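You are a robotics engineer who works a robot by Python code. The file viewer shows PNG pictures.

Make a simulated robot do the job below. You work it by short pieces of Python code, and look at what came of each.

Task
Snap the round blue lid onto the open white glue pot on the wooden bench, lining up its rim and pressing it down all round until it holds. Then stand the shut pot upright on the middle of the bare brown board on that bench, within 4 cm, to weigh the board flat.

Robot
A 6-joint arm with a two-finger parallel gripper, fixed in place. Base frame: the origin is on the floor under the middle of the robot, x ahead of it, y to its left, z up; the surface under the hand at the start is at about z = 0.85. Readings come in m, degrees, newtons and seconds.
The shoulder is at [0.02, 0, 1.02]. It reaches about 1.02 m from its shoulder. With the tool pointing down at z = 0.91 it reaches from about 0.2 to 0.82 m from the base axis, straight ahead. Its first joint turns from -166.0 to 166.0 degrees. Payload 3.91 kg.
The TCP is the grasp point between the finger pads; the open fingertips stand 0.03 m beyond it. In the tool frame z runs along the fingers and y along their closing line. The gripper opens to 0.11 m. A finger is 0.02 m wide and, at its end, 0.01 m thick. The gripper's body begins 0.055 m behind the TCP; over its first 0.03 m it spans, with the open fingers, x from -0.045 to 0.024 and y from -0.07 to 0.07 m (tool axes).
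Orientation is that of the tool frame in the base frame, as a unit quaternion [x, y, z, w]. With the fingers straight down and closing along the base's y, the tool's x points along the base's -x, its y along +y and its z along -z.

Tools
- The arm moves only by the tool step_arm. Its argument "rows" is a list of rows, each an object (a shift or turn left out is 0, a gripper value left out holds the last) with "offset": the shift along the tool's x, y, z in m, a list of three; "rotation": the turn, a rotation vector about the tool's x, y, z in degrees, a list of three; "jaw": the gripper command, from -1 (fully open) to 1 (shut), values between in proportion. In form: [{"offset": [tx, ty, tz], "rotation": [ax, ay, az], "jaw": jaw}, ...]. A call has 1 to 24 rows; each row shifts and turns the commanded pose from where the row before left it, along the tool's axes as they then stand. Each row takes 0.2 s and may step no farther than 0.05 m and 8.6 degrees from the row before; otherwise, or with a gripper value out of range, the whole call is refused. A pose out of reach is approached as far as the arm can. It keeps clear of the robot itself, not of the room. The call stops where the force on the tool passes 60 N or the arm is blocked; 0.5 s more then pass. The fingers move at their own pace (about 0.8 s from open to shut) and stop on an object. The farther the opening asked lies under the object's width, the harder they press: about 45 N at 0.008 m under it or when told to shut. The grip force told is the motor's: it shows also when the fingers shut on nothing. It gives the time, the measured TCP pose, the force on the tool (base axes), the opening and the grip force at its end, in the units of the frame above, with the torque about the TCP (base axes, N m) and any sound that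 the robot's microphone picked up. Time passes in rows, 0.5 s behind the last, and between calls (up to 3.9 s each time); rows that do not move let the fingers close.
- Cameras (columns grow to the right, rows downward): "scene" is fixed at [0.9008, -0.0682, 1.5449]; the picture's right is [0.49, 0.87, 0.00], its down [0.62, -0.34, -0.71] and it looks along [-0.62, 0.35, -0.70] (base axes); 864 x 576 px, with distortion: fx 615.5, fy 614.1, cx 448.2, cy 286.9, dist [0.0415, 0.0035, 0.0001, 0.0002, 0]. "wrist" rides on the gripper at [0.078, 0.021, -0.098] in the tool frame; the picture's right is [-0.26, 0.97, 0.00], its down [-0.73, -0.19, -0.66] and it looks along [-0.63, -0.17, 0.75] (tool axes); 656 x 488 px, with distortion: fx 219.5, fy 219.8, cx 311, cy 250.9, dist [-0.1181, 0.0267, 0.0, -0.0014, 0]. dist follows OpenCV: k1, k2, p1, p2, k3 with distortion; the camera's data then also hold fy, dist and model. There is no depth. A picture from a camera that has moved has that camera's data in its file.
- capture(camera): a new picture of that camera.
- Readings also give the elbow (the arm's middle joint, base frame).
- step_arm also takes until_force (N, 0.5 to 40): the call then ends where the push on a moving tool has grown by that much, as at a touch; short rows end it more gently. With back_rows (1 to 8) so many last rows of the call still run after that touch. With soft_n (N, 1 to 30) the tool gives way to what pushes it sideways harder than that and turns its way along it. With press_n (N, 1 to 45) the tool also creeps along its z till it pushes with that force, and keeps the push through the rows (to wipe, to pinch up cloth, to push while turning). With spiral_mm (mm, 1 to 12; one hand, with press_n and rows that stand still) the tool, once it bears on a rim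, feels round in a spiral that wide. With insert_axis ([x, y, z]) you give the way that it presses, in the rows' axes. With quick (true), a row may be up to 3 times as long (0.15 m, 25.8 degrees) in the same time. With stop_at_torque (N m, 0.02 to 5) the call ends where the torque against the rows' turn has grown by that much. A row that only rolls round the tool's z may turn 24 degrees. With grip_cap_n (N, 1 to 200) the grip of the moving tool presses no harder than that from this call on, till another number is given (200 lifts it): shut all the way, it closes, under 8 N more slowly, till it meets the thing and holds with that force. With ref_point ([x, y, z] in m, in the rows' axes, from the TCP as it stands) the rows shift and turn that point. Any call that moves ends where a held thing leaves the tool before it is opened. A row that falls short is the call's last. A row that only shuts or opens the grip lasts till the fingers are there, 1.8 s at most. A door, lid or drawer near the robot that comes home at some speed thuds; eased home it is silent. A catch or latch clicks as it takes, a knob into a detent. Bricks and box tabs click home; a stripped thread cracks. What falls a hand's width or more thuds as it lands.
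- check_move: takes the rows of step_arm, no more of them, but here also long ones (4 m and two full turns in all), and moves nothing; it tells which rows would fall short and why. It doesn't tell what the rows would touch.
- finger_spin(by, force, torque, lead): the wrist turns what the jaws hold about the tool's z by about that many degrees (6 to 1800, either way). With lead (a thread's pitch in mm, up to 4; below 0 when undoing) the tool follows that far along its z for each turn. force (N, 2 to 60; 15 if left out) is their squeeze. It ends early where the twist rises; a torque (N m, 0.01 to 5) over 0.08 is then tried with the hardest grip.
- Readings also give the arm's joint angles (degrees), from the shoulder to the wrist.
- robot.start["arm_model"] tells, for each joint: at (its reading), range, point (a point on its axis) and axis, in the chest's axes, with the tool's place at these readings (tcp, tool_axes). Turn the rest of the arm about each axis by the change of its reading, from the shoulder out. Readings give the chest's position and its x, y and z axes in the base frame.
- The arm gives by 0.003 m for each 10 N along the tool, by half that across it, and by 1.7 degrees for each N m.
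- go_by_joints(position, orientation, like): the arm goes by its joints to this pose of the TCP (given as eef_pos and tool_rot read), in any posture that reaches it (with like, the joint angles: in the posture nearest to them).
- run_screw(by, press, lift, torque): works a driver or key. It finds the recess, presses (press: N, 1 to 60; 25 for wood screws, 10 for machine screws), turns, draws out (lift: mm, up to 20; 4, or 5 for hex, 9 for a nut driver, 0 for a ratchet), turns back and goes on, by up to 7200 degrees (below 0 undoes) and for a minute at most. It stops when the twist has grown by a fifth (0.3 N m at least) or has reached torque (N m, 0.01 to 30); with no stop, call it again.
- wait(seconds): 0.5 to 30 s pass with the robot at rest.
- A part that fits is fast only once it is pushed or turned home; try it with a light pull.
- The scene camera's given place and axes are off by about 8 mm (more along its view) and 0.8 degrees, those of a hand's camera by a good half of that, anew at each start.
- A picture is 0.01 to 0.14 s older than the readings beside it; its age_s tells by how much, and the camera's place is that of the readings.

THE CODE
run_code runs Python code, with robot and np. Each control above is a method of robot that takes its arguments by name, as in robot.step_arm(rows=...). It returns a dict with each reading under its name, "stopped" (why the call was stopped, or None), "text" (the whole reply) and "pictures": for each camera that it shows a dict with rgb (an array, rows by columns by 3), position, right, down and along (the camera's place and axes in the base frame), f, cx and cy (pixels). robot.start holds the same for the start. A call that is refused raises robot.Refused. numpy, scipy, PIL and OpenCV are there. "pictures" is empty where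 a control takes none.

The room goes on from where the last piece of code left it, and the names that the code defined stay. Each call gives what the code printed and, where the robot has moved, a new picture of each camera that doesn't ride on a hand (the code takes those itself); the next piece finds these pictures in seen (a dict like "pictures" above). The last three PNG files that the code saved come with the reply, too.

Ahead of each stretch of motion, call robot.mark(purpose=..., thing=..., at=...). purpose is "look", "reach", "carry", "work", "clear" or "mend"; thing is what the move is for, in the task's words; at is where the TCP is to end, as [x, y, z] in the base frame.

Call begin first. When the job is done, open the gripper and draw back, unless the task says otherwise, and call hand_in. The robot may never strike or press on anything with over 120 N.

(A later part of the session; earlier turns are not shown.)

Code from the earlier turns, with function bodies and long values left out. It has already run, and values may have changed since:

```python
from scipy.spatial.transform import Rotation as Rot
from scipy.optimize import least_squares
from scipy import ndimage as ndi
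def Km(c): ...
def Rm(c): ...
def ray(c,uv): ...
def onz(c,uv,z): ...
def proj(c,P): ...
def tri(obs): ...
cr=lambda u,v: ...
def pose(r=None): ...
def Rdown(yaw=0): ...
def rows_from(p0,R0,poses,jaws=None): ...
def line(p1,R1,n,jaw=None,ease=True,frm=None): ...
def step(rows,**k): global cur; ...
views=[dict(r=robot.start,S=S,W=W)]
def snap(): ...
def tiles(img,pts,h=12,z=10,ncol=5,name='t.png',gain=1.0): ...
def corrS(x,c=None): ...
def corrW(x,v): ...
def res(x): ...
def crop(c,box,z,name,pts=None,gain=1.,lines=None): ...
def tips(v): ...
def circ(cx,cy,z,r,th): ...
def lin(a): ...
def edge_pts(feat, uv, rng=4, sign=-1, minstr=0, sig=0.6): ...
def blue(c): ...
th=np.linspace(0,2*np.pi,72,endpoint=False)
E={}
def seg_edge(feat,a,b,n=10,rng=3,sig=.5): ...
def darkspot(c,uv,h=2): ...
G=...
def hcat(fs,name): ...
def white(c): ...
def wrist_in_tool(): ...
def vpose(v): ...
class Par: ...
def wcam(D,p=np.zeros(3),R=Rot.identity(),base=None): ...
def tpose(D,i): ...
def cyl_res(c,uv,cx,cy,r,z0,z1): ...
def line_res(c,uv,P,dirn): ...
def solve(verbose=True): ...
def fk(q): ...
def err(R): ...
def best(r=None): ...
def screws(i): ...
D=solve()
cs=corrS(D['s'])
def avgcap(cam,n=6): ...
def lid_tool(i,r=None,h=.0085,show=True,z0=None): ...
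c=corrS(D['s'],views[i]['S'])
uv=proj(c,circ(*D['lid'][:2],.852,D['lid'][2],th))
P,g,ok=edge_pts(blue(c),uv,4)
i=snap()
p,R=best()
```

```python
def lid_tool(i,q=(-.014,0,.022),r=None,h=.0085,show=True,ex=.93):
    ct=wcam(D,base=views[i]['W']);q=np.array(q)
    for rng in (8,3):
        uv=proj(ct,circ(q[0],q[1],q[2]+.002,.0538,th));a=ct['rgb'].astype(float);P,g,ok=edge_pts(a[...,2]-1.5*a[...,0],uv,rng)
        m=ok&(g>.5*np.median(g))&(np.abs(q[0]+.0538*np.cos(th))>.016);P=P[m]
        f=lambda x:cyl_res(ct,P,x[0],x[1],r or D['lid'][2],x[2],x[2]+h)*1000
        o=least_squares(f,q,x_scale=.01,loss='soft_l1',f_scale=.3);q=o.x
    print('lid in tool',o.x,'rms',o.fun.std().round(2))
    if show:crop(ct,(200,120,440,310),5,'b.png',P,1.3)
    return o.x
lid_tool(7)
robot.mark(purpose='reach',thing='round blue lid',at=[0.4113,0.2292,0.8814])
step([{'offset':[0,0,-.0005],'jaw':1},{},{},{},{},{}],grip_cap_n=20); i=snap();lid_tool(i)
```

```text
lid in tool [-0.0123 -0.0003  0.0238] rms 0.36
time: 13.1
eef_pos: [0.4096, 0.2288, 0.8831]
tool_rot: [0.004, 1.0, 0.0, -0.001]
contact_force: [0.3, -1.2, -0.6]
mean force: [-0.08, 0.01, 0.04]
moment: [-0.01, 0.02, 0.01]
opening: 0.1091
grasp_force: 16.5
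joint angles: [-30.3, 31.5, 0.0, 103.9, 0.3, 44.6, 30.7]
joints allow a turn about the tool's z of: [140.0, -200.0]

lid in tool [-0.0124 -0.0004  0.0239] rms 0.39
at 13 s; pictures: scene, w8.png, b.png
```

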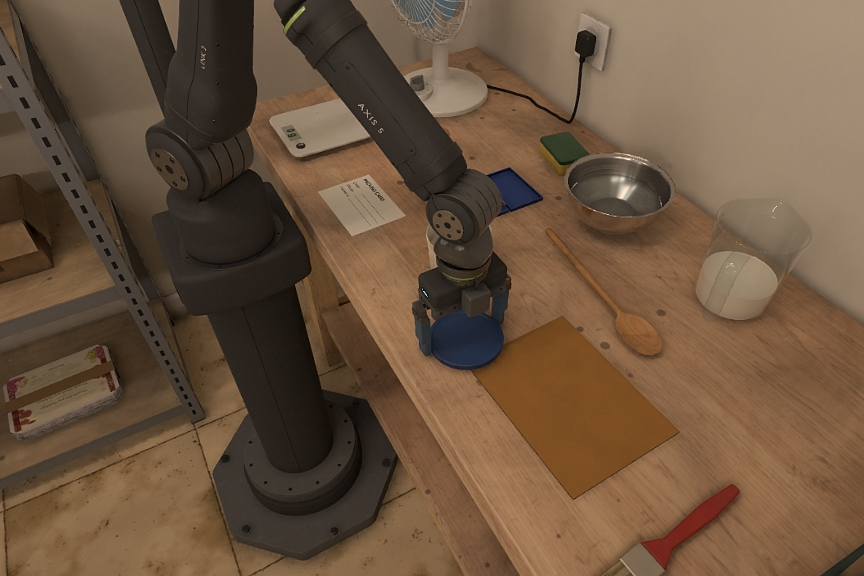

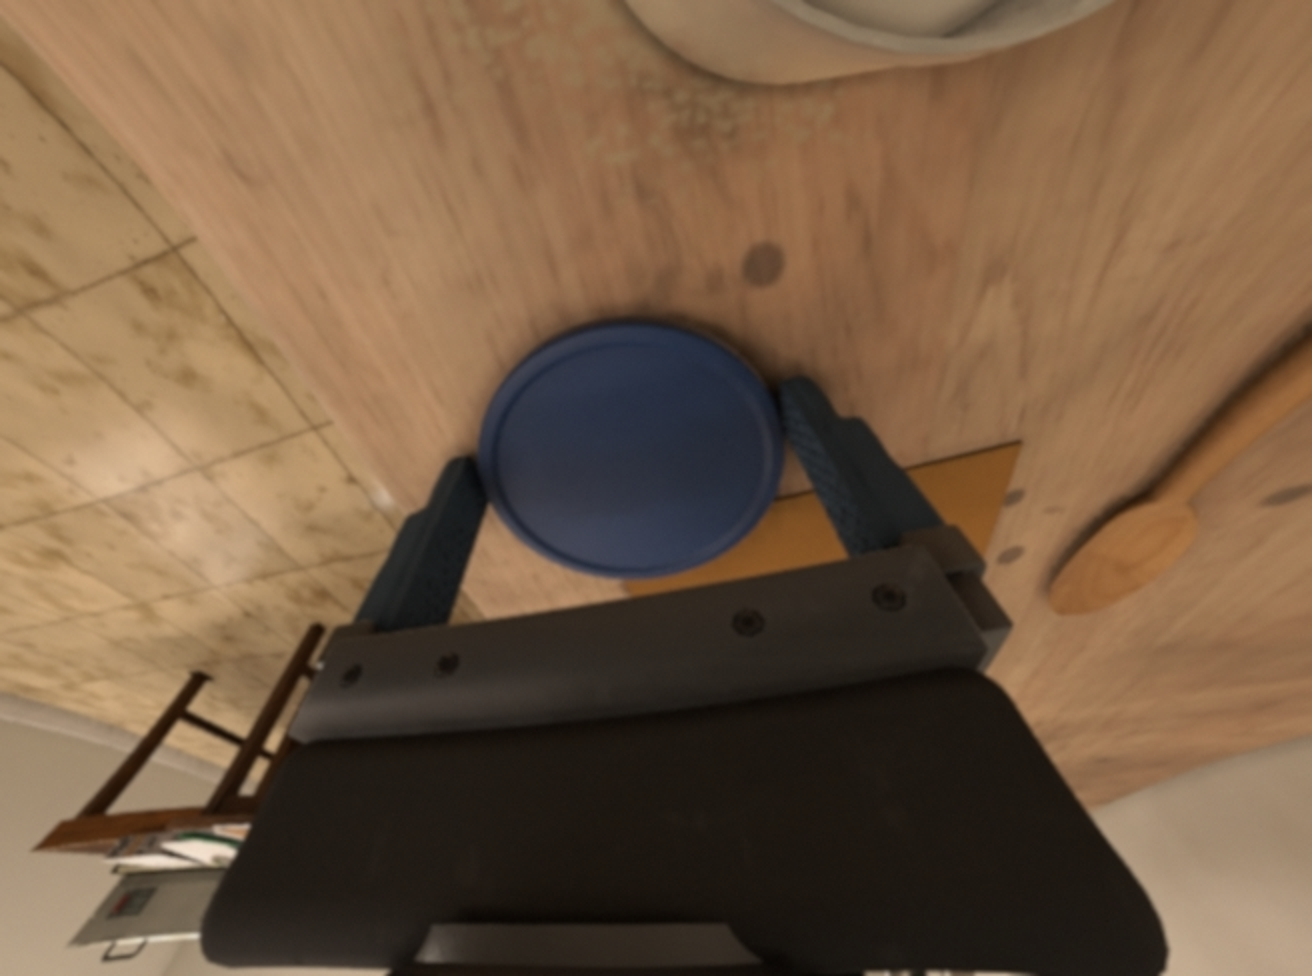

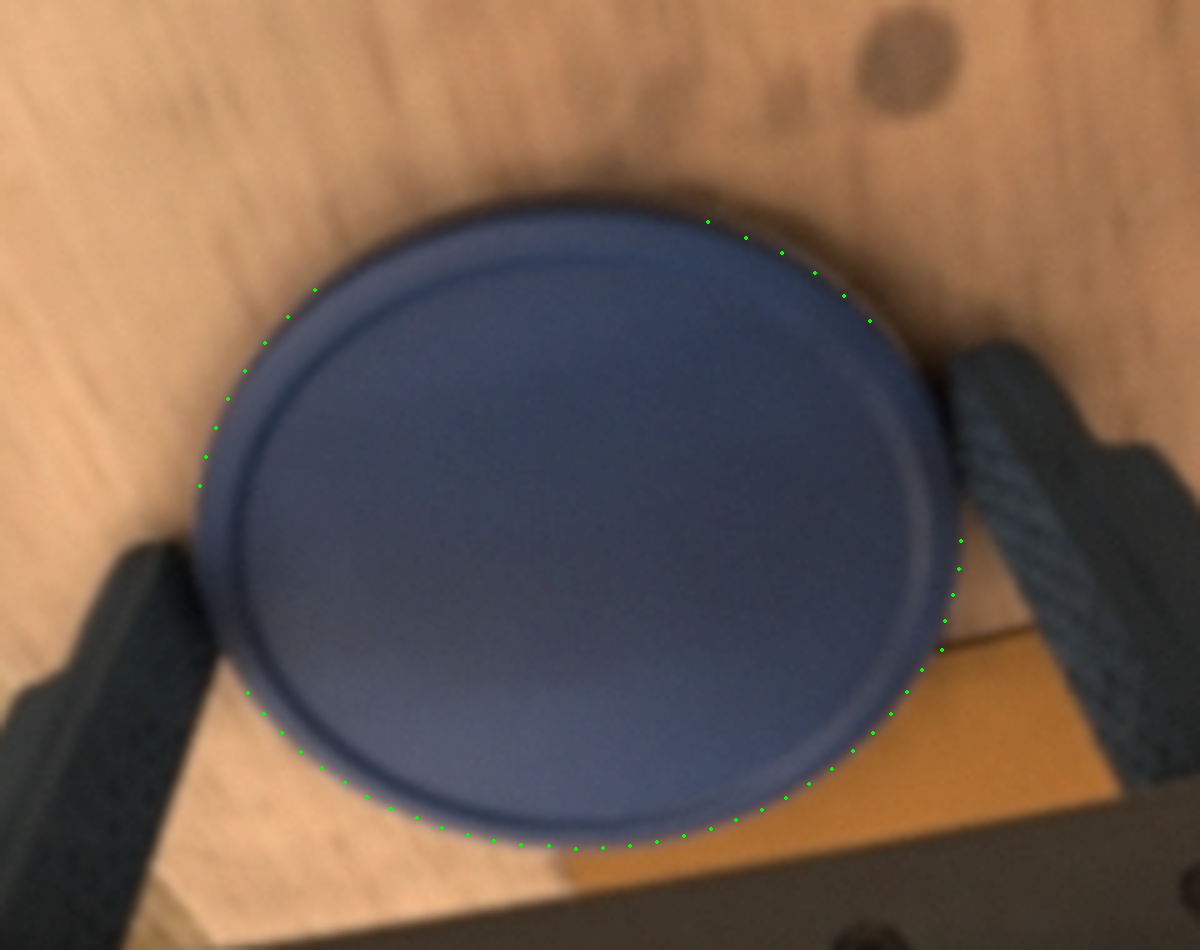

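```python
def blobc(c,uv,h):
    g=ndi.gaussian_filter(c['rgb'].astype(float)[...,0],.7);u,v=np.round(uv).astype(int);t=g[v-h:v+h+1,u-h:u+h+1]
    yy,xx=np.mgrid[-h:h+1,-h:h+1];b=(np.hypot(xx,yy)>h-2)&(np.hypot(xx,yy)<=h);A=np.c_[xx[b],yy[b],np.ones(b.sum())]
    co=least_squares(lambda k:A@k-t[b],[0,0,150],loss='cauchy',f_scale=3).x;r=t/(co[0]*xx+co[1]*yy+co[2]);m=r<(1+r[h-1:h+2,h-1:h+2].mean())/2
    l,_=ndi.label(m);m=l==l[h,h];return (u+xx[m].mean(),v+yy[m].mean()),m.sum()
for i in (6,7):
    c=wcam(D,*best(views[i]['r']),views[i]['W']);uv=proj(c,np.r_[D['k5'],D['zt']])[0];k=blobc(c,uv,15);print(uv,k)
    views[i]['F']=dict(k5=k[0]);G[i]=screws(i)
views[6]['F']['b1']=(503.5,244.3);views[7]['F']['b1']=(511.2,220.5);views[7]['F']['k4']=(506,277.5)
c=wcam(D,*best(views[6]['r']),views[6]['W'])
t2=np.radians(np.arange(-100,70,4.));uv=proj(c,circ(*D['pot'][:2],D['pot'][3],D['pot'][2],t2));m=(uv[:,1]>8)&(uv[:,0]<630)&(uv[:,0]>200);uv=uv[m]
P,g,ok=edge_pts(white(c),uv,9,sig=1.);E['pot',6]=P[1:-1][ok[1:-1]]
crop(c,(260,0,656,260),3,'a.png',np.r_[E['pot',6],[views[6]['F']['k5'],views[6]['F']['b1']]])
D=solve();cs=corrS(D['s']);L=lid_tool(8,show=False)
def bez(Ps,n,ease=.6):
    Ps=np.array(Ps,float);u=np.linspace(0,1,400);from math import comb;k=len(Ps)-1
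    C=sum(comb(k,j)*((1-u)**(k-j)*u**j)[:,None]*Ps[j] for j in range(k+1));s=np.r_[0,np.cumsum(np.linalg.norm(np.diff(C,axis=0),axis=1))]
    t=np.arange(1,n+1)/n;t=(1-ease)*t+ease*(3*t**2-2*t**3)
    return np.array([np.interp(t*s[-1],s,C[:,j]) for j in range(3)]).T,t
p,R=best();print(p)
tg=np.r_[D['pot'][:2]-Rdown(-.5).apply(L)[:2],.963];print(tg)
path,ts=bez([p,p+[0,0,.10],[.34,.265,1.0],tg+[0,0,.03],tg],12)
for q in path:print(q,np.linalg.norm(q[:2]+[.0124,0]-D['pot'][:2]).round(3))
```

```text
[385.5667 171.3377] ((np.float64(384.9326241134752), np.float64(172.2695035460993)), np.int64(282))
[381.9652 130.7929] ((np.float64(381.4490861618799), np.float64(132.24804177545693)), np.int64(383))
s [ 0.005  -0.0018 -0.0064 -0.009  -0.0107 -0.0051] +- [0.0016 0.0017 0.0019 0.0015 0.0015 0.002 ]
w [ 0.0041  0.0001 -0.0016 -0.004   0.0036  0.0014] +- [0.0003 0.0002 0.0011 0.0014 0.0021 0.002 ]
zt [0.8476] +- [0.0012]
('v', 0) [ 0.0001  0.0001 -0.      0.0002  0.0012  0.0007] +- [0.0004 0.0004 0.0004 0.0015 0.0018 0.0016]
('v', 1) [-0.0002 -0.0005  0.0002  0.0011 -0.0009  0.001 ] +- [0.0004 0.0003 0.0003 0.0015 0.0018 0.0016]
('v', 2) [ 0.0008  0.0002 -0.0005  0.0012  0.0018  0.0017] +- [0.0003 0.0003 0.0004 0.0017 0.0021 0.0018]
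('v', 3) [-0.0002 -0.0002  0.0005  0.0012 -0.0012 -0.0013] +- [0.0003 0.0003 0.0004 0.0016 0.0023 0.0017]
('v', 6) [-0.0001  0.0002 -0.0002  0.0014  0.0008 -0.0002] +- [0.0003 0.0003 0.0004 0.0018 0.0023 0.0018]
('v', 7) [-0.0003  0.      0.0002  0.0005 -0.0002 -0.0008] +- [0.0003 0.0003 0.0004 0.0017 0.0024 0.0018]
lid [0.4108 0.2298 0.0538 0.0089] +- [0.0004 0.0003 0.0002 0.0004]
pot [0.2808 0.2994 0.0511 0.9197] +- [0.0004 0.0004 0.0002 0.0012]
g [ 0.023   0.0458  0.0251 -0.0622] +- [0.0003 0.0002 0.0002 0.0011]
f [0.0084 0.0298] +- [0.0004 0.001 ]
{'prior': (0.01, 0.42), 'FS': (-0.07, 0.68), ('F', 0): (0.12, 0.73), ('G', 0): (-0.12, 0.4), ('F', 1): (0.05, 0.34), ('G', 1): (0.07, 0.35), ('F', 2): (0.19, 0.43), ('G', 2): (-0.3, 0.58), ('F', 3): (0.43, 0.55), ('G', 3): (0.28, 0.52), ('F', 6): (-0.02, 0.35), ('G', 6): (-0.02, 0.42), ('F', 7): (-0.04, 0.56), ('G', 7): (-0.03, 0.25), 'GW': (0.1, 0.44), ('FE', 'tip', -1): (0.12, 0.13), ('FE', 'far', -1): (0.04, 0.1), ('FE', 'tip', 1): (0.33, 0.33), ('FE', 'far', 1): (0.15, 0.19), ('E', 'lid', 'S'): (-0.13, 0.43), ('E', 'lid', 1): (-0.06, 0.18), ('E', 'lid', 2): (0.0, 0.21), ('E', 'pot', 'S'): (0.02, 0.28), ('E', 'pot', 0): (0.16, 0.5), ('E', 'pot', 1): (-0.03, 0.19), ('E', 'pot', 2): (-0.02, 0.13), ('E', 'lid', 3): (0.13, 0.51), ('E', 'pot', 6): (-0.02, 0.11)}
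lid in tool [-0.0123 -0.0004  0.0238] rms 0.39
[0.4102 0.2288 0.883 ]
[0.2685 0.2998 0.963 ]
[0.4099 0.229  0.8934] 0.158
[0.4083 0.2298 0.9085] 0.156
[0.4038 0.2322 0.9269] 0.151
[0.3947 0.2368 0.9463] 0.141
[0.3802 0.2442 0.9637] 0.125
[0.3612 0.2537 0.9766] 0.104
[0.3401 0.2643 0.9842] 0.08
[0.319  0.2749 0.9872] 0.056
[0.2993 0.2846 0.986 ] 0.034
[0.2828 0.2928 0.9811] 0.016
[0.2717 0.2983 0.9726] 0.003
[0.2685 0.2998 0.963 ] 0.0
at 13 s; pictures: a.png
```

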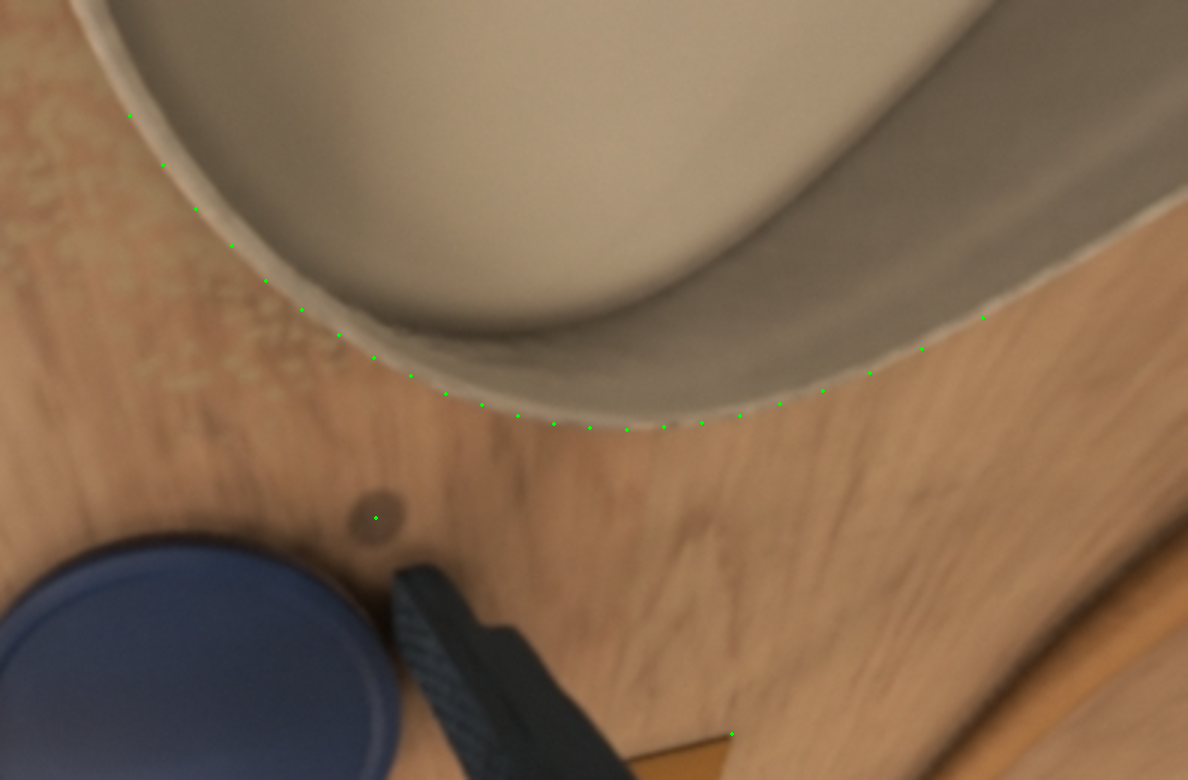

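```python
p,R=tpose(D,7);p=p+[0,0,.0006];R=Rot.concatenate([R,best()[1]]).mean();print(p,err(R))
path,ts=bez([p,p+[0,0,.10],[.34,.265,1.0],tg+[0,0,.03],tg],13)
robot.mark(purpose='carry',thing='round blue lid',at=[float(tg[0]),float(tg[1]),0.948])
step(rows_from(p,R,[(q,R) for q in path])+[{}]); i=snap()
p,R=best();print(p,err(R));L=lid_tool(i,show=False)
views[i]['W']=avgcap('wrist',4);views[i]['S']=avgcap('scene',4)
c=wcam(D,p,R,views[i]['W'])
crop(c,(200,110,440,310),5,'b.png',proj(c,circ(*D['pot'][:2],D['pot'][3],D['pot'][2],th)),1.3)
crop(views[i]['S'],(405,170,515,300),8,'a.png',gain=1.4)
```

```text
[0.4112 0.2293 0.8813] [ 0.1559  0.0889 -0.4966]
time: 16.1
eef_pos: [0.2668, 0.2991, 0.9638]
tool_rot: [0.005, 1.0, 0.0, -0.002]
contact_force: [-0.2, 0.8, 0.3]
moment: [0.02, 0.03, -0.03]
opening: 0.1091
grasp_force: 16.5
joint angles: [-50.4, 15.9, 0.0, 111.0, 0.2, 53.2, 50.8]
joints allow a turn about the tool's z of: [120.0, -220.0]

[0.2667 0.2989 0.9634] [ 0.0134  0.2076 -0.5504]
lid in tool [-0.0119 -0.0004  0.0237] rms 0.28
at 16 s; pictures: scene, w9.png, b.png, a.png
```

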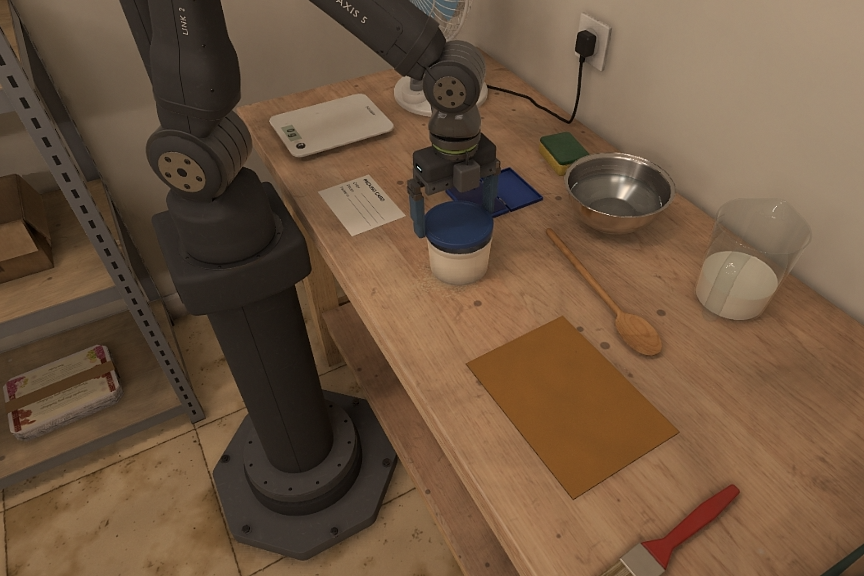

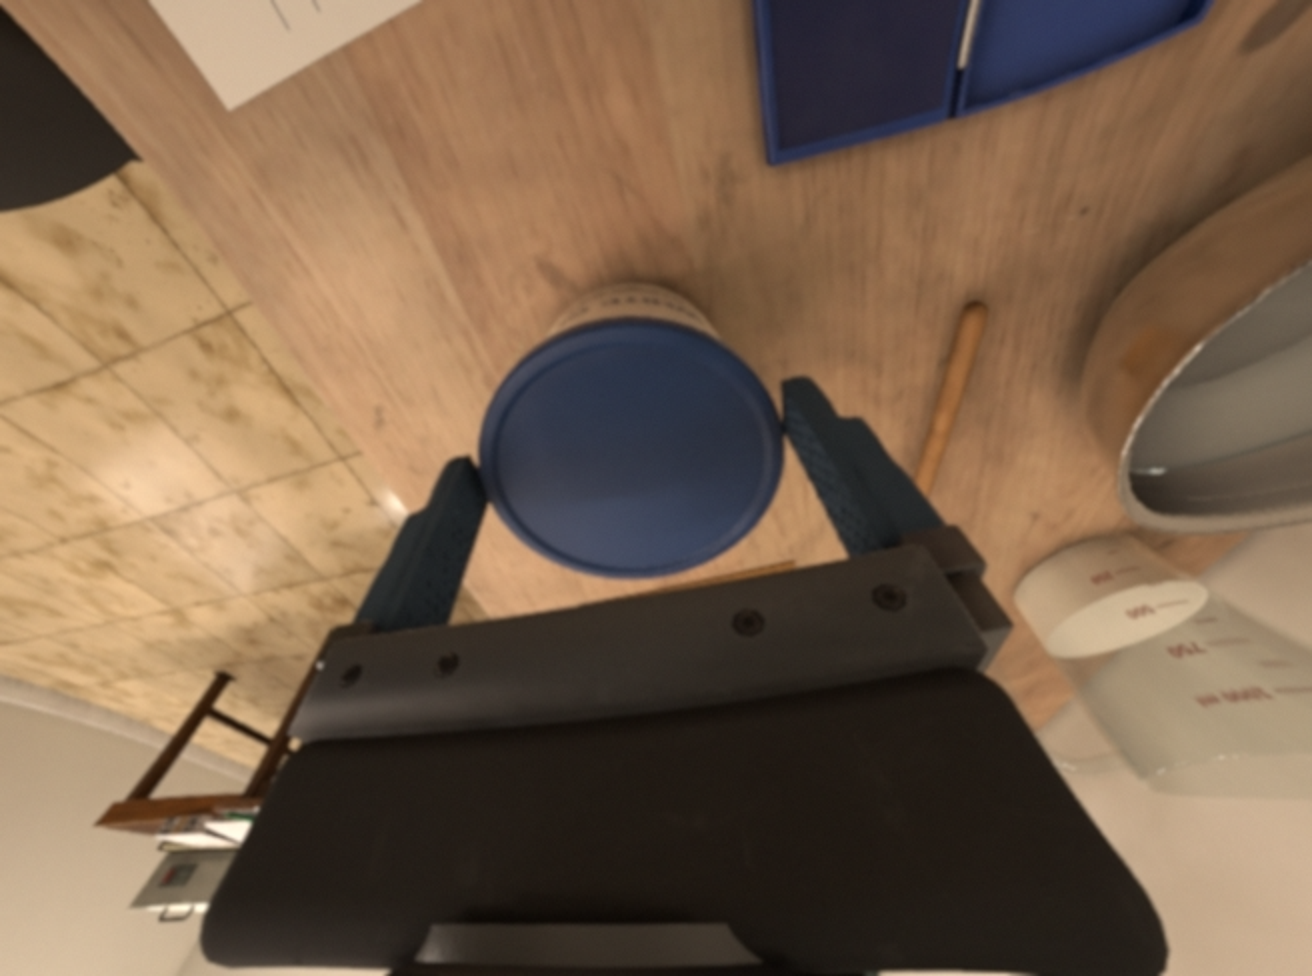

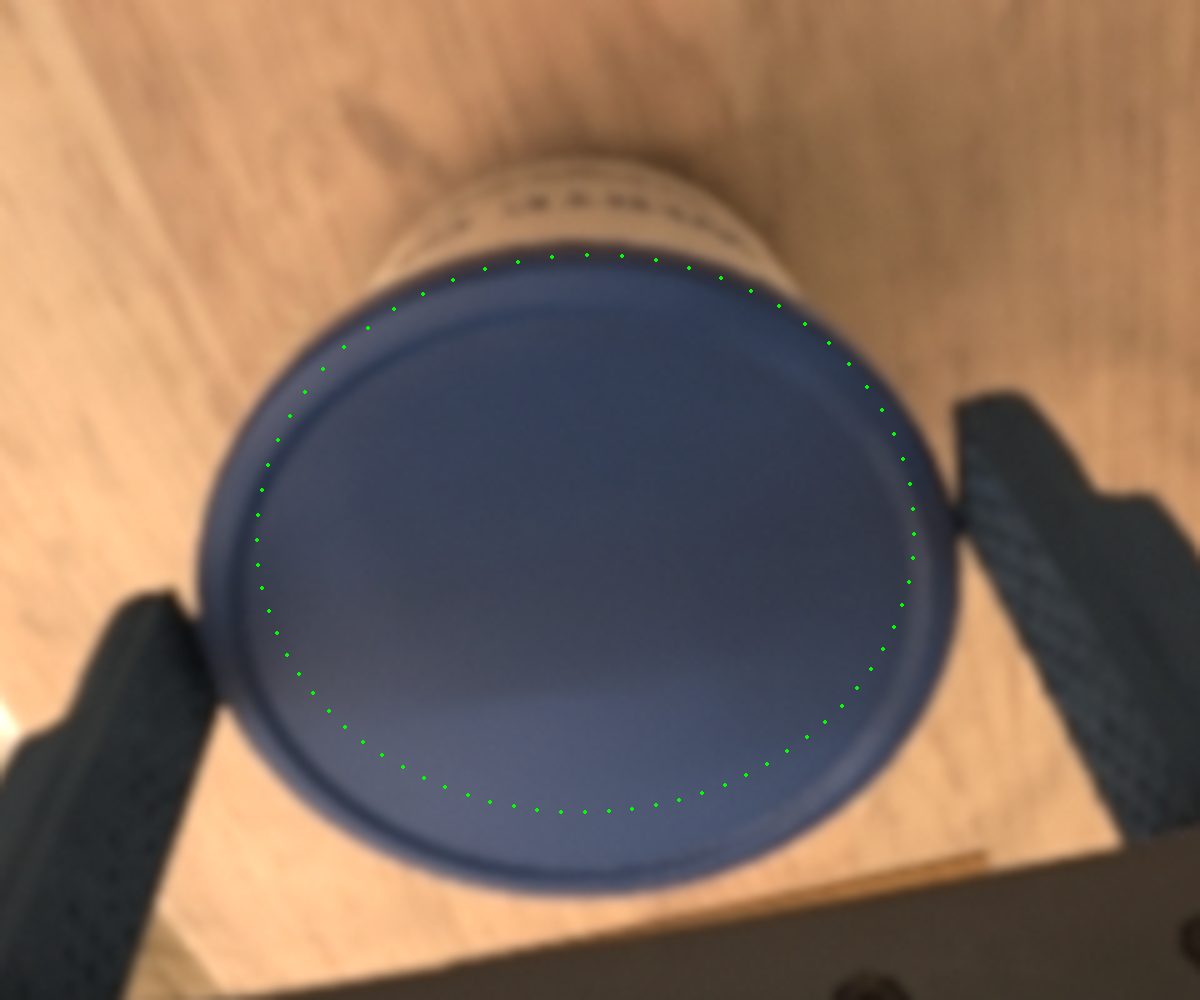

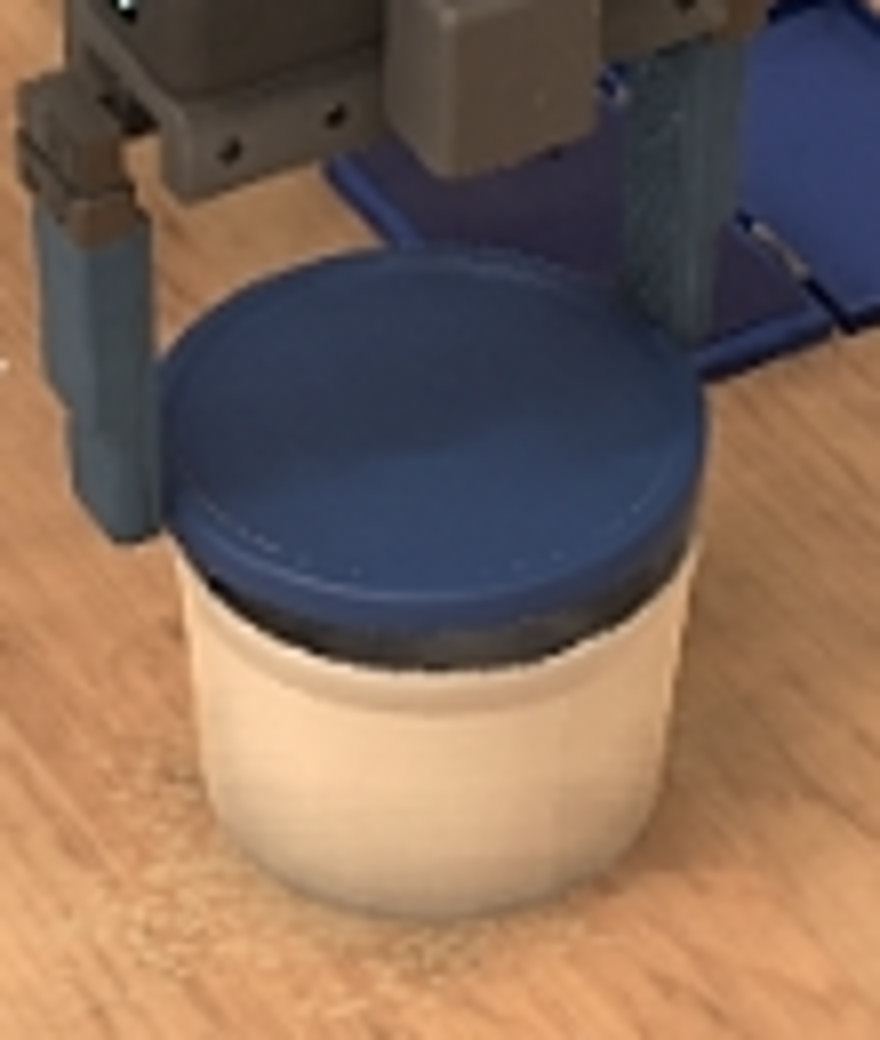

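```python
i=9;c=wcam(D,*best(),views[i]['W'])
k7=darkspot(c,(541.5,105),2);views[i]['F']=dict(c2=(114.2,55.3),k7=tuple(k7));G[i]=screws(i)
tiles(c['rgb'],views[i]['F'],name='c.png')
D=solve(False);cs=corrS(D['s']);p,R=tpose(D,i);print(p,err(R),D['pot'],D['v',i])
L=lid_tool(i,show=False);print('lid by wrist',p+R.apply(L))
def tcyl(c,uv,x,r,h):  # tilted rounded lid: x = top centre, rx, ry
    Q=Rot.from_rotvec([x[3],x[4],0]);cc=dict(c);cc['position']=Q.inv().apply(c['position']-x[:3])
    for k in('right','down','along'):cc[k]=Q.inv().apply(c[k])
    return np.minimum(cyl_res(cc,uv,0,0,r,-h,-.0012),cyl_res(cc,uv,0,0,r-.0012,-h,0))
def fit_lid(i,p,R,q0,h=.0085,r=.0544,mS=None,mW=None,show=True):
    c=wcam(D,p,R,views[i]['W']);s=corrS(D['s'],views[i]['S']);a=c['rgb'].astype(float)
    Pw,g,ok=edge_pts(blue(c),proj(c,circ(q0[0],q0[1],q0[2]-.003,r,th)),4);m=ok&(g>.5*np.median(g));Pw=Pw[m&(mW if mW is not None else True)]
    Ps,g,ok=edge_pts(blue(s),proj(s,circ(q0[0],q0[1],q0[2]-.004,r,th)),3.5);m=ok&(g>12);Ps=Ps[m&(mS if mS is not None else True)]
    f=lambda x:np.r_[tcyl(c,Pw,x,r,h)*1000/.3,tcyl(s,Ps,x,r,h)*1000/.4,x[3:5]/.05]
    o=least_squares(f,np.r_[q0,0,0],x_scale=.01,loss='soft_l1');print('lid top',o.x[:3],'tilt',np.degrees(o.x[3:]),'rms',o.fun.std().round(2),'sd',np.sqrt(np.diag(np.linalg.inv(o.jac.T@o.jac))))
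    if show:crop(s,(405,170,515,300),8,'a.png',Ps,gain=1.4);crop(c,(200,110,440,310),5,'b.png',Pw,1.3)
    return o.x
dg=np.degrees(th)
x=fit_lid(i,p,R,p+R.apply(L),mS=((dg>55)&(dg<75))|((dg>170)&(dg<235)),mW=np.abs(np.cos(th)+.2)>.32)
```

```text
[0.2672 0.2987 0.9632] [ 0.1442  0.0955 -0.395 ] [0.2807 0.2994 0.0511 0.9199] [ 0.0004 -0.0004 -0.0006  0.0002 -0.0005 -0.001 ]
lid in tool [-0.0119 -0.0003  0.0237] rms 0.28
lid by wrist [0.279  0.2984 0.9395]
lid top [0.2792 0.2983 0.9394] tilt [ 0.2984 -0.4314] rms 0.82 sd [0.0001 0.0002 0.0001 0.004  0.0022]
at 16 s; pictures: c.png, a.png, b.png
```

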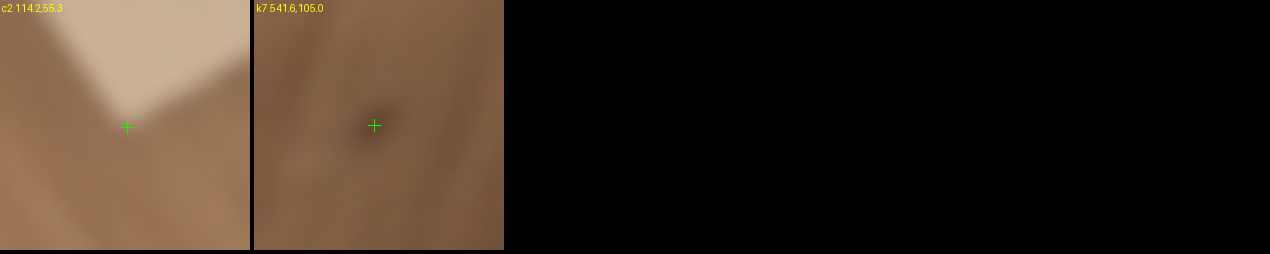

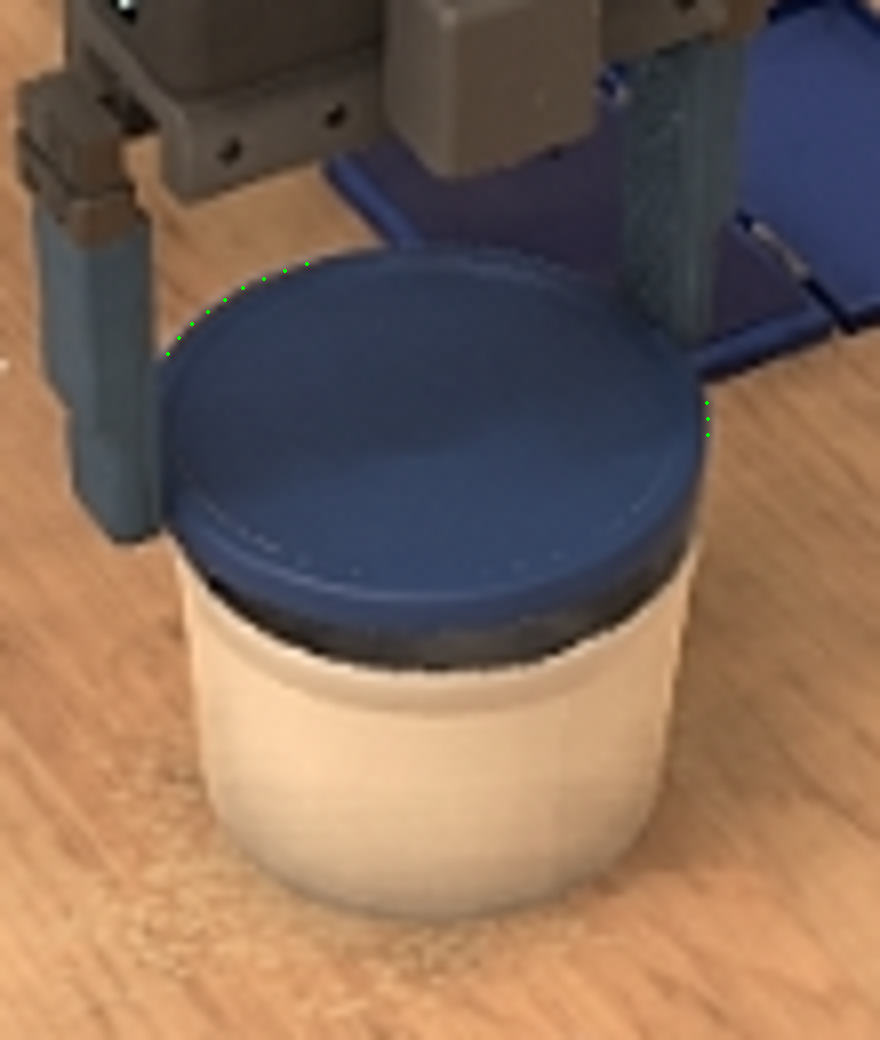

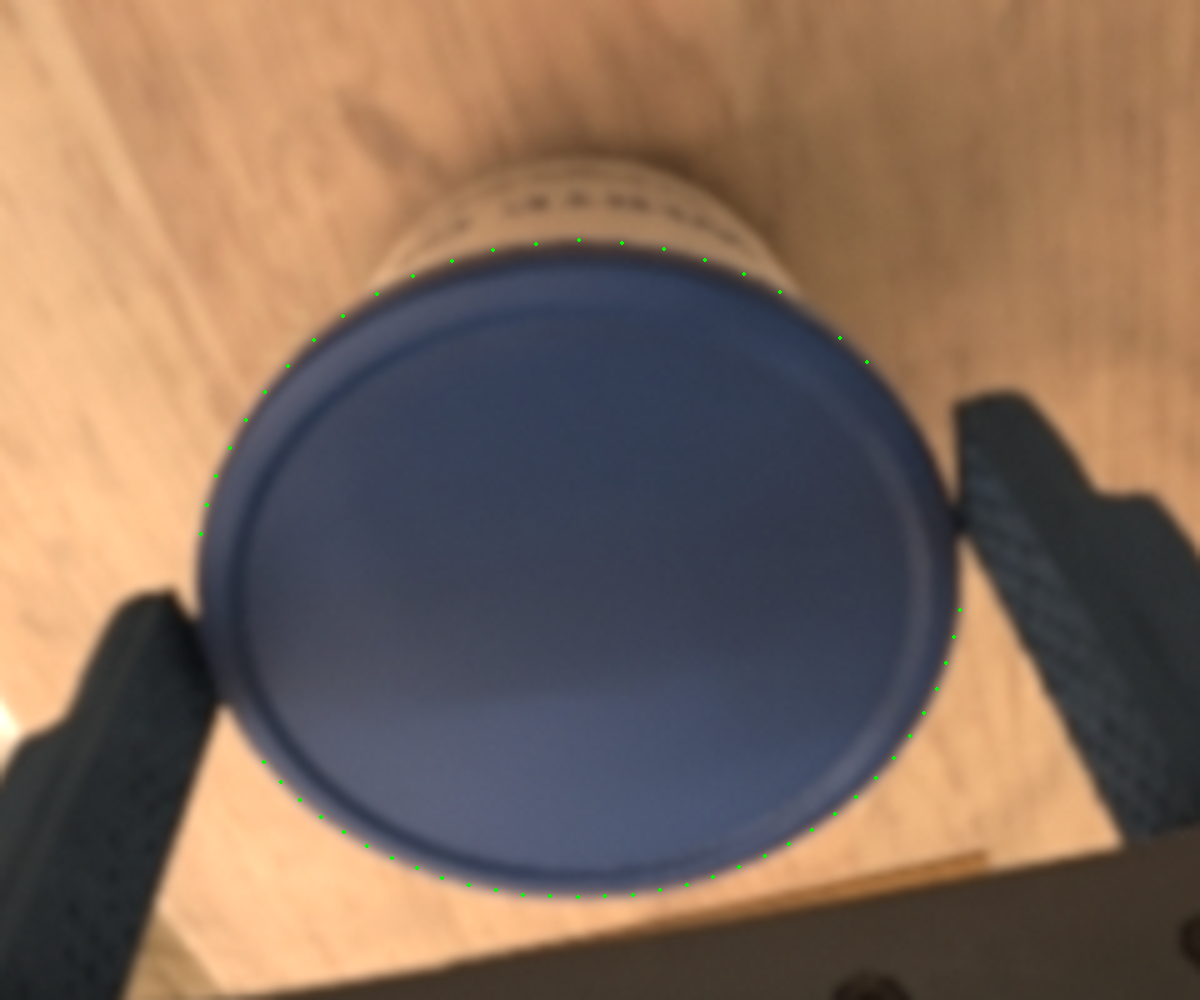

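```python
def rel(ds,R=None,jaws=None):
    R=R or best()[1]
    rows=[{'offset':[float(a) for a in R.inv().apply(d)]} for d in ds]
    if jaws is not None:
        for r,j in zip(rows,jaws):
            if j is not None:r['jaw']=j
    return rows
robot.mark(purpose='carry',thing='round blue lid',at=[0.2687,0.2998,0.947])
step(rel([[.001,.0007,-.003],[.0005,.0004,-.003],[0,0,-.002]]+[[0,0,-.0015]]*9,R),until_force=5); i=snap()
p,R=best();print(p,err(R));L=lid_tool(i,show=False)
x=fit_lid(i,p,R,p+R.apply(L),mS=((dg<75))|((dg>170)&(dg<235))|(dg>290),mW=np.abs(np.cos(th)+.2)>.32)
```

```text
time: 18.7
eef_pos: [0.2699, 0.3011, 0.9477]
tool_rot: [0.004, 1.0, 0.0, -0.002]
contact_force: [-0.2, 0.0, 0.4]
moment: [0.0, 0.03, 0.02]
opening: 0.1091
grasp_force: 16.2
joint angles: [-50.1, 17.8, 0.0, 111.4, 0.3, 50.8, 50.5]
joints allow a turn about the tool's z of: [120.0, -220.0]
stopped in row 11: the force on the tool changed by as much as was asked; the commanded pose now lies on the row's line, as far along as the tool got

[0.2699 0.3006 0.9478] [ 0.0754  0.2034 -0.5279]
lid in tool [-0.0119 -0.0003  0.0245] rms 0.11
lid top [0.2814 0.3    0.924 ] tilt [0.2915 0.0584] rms 0.85 sd [0.0001 0.0001 0.0001 0.0033 0.0024]
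at 19 s; pictures: scene, w10.png, a.png, b.png
```

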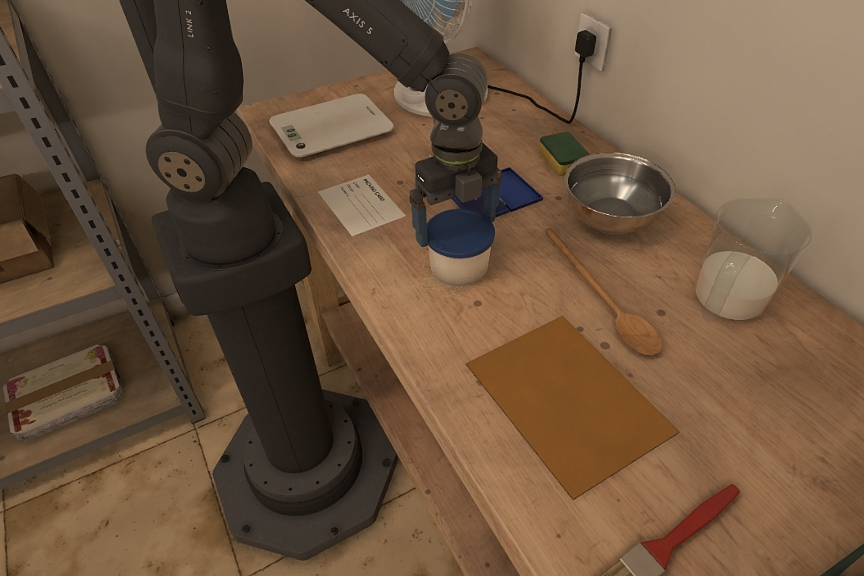

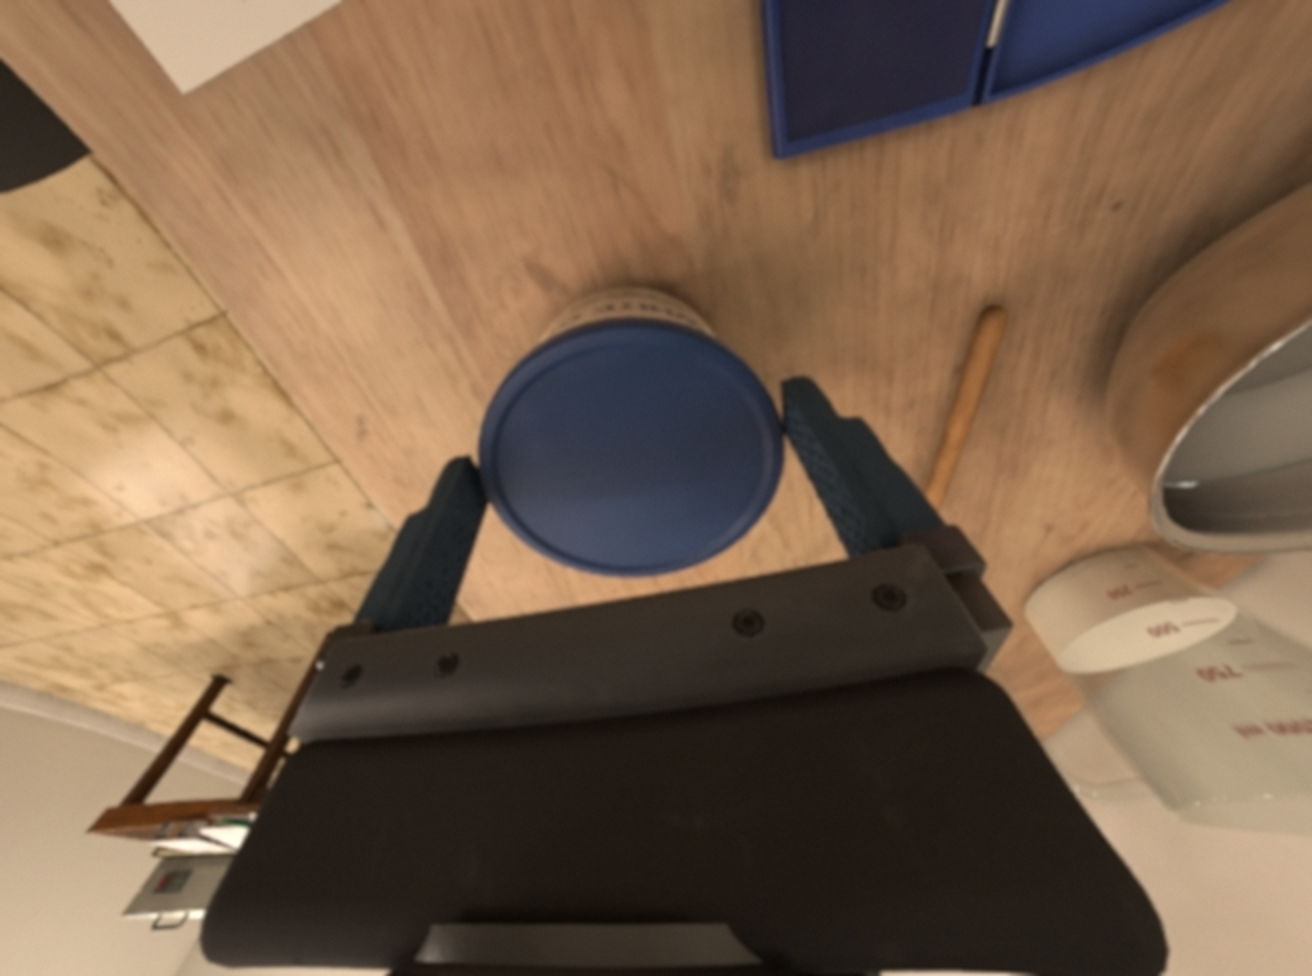

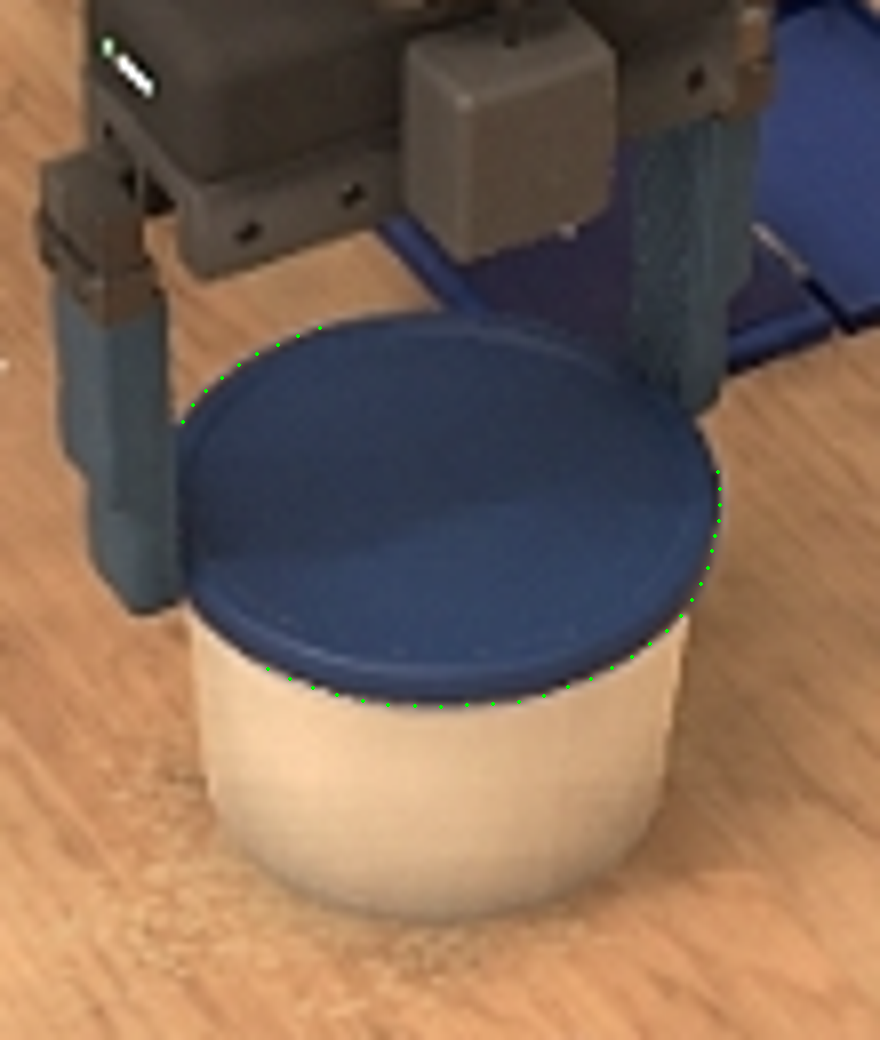

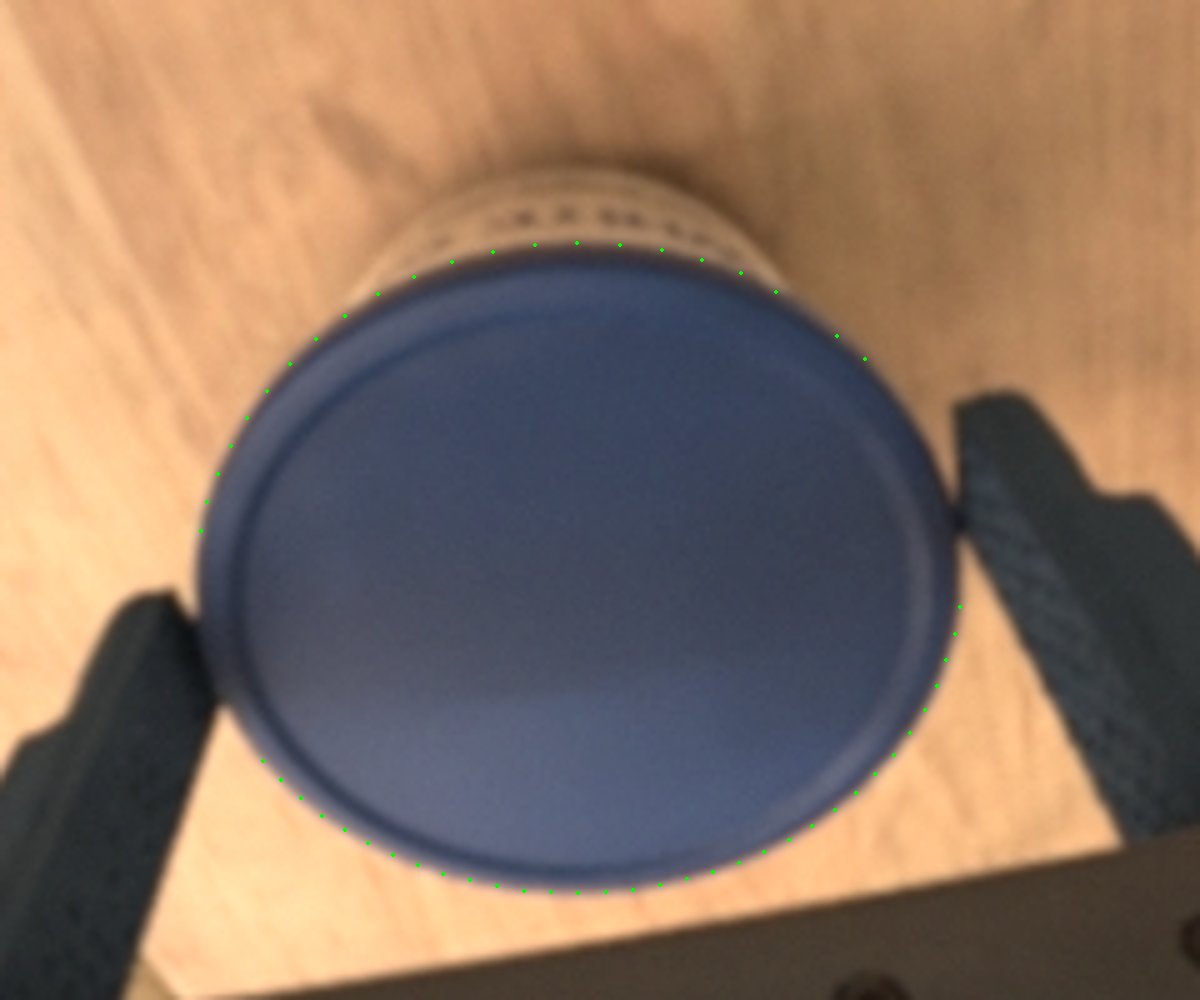

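```python
robot.mark(purpose='work',thing='round blue lid',at=[0.2692,0.3002,0.945])
step(rel([[-.0004,-.0003,0],[0,0,0],[0,0,0]]+[[0,0,-.0015]]*8,jaws=[1]*11),until_force=32,grip_cap_n=60); i=snap()
p,R=best();print(p,err(R));L=lid_tool(i,show=False)
x=fit_lid(i,p,R,p+R.apply(L),mS=((dg<75))|((dg>170)&(dg<235))|(dg>290),mW=np.abs(np.cos(th)+.2)>.32)
```

```text
time: 21.1
eef_pos: [0.2681, 0.3006, 0.9463]
tool_rot: [0.005, 1.0, 0.001, 0.002]
contact_force: [-2.8, -0.5, 29.4]
moment: [-0.14, -0.06, -0.05]
opening: 0.1086
grasp_force: 43.2
joint angles: [-50.3, 17.9, 0.0, 111.6, 0.0, 50.2, 50.8]
joints allow a turn about the tool's z of: [120.0, -220.0]
heard: snap

[0.2689 0.3006 0.9463] [ 0.1743 -0.2105 -0.5404]
lid in tool [-0.0118 -0.0004  0.0247] rms 0.12
lid top [0.2806 0.3004 0.9224] tilt [-0.0526 -0.0022] rms 1.13 sd [0.0001 0.0001 0.0001 0.0027 0.0023]
at 21 s; pictures: scene, w11.png, a.png, b.png
```

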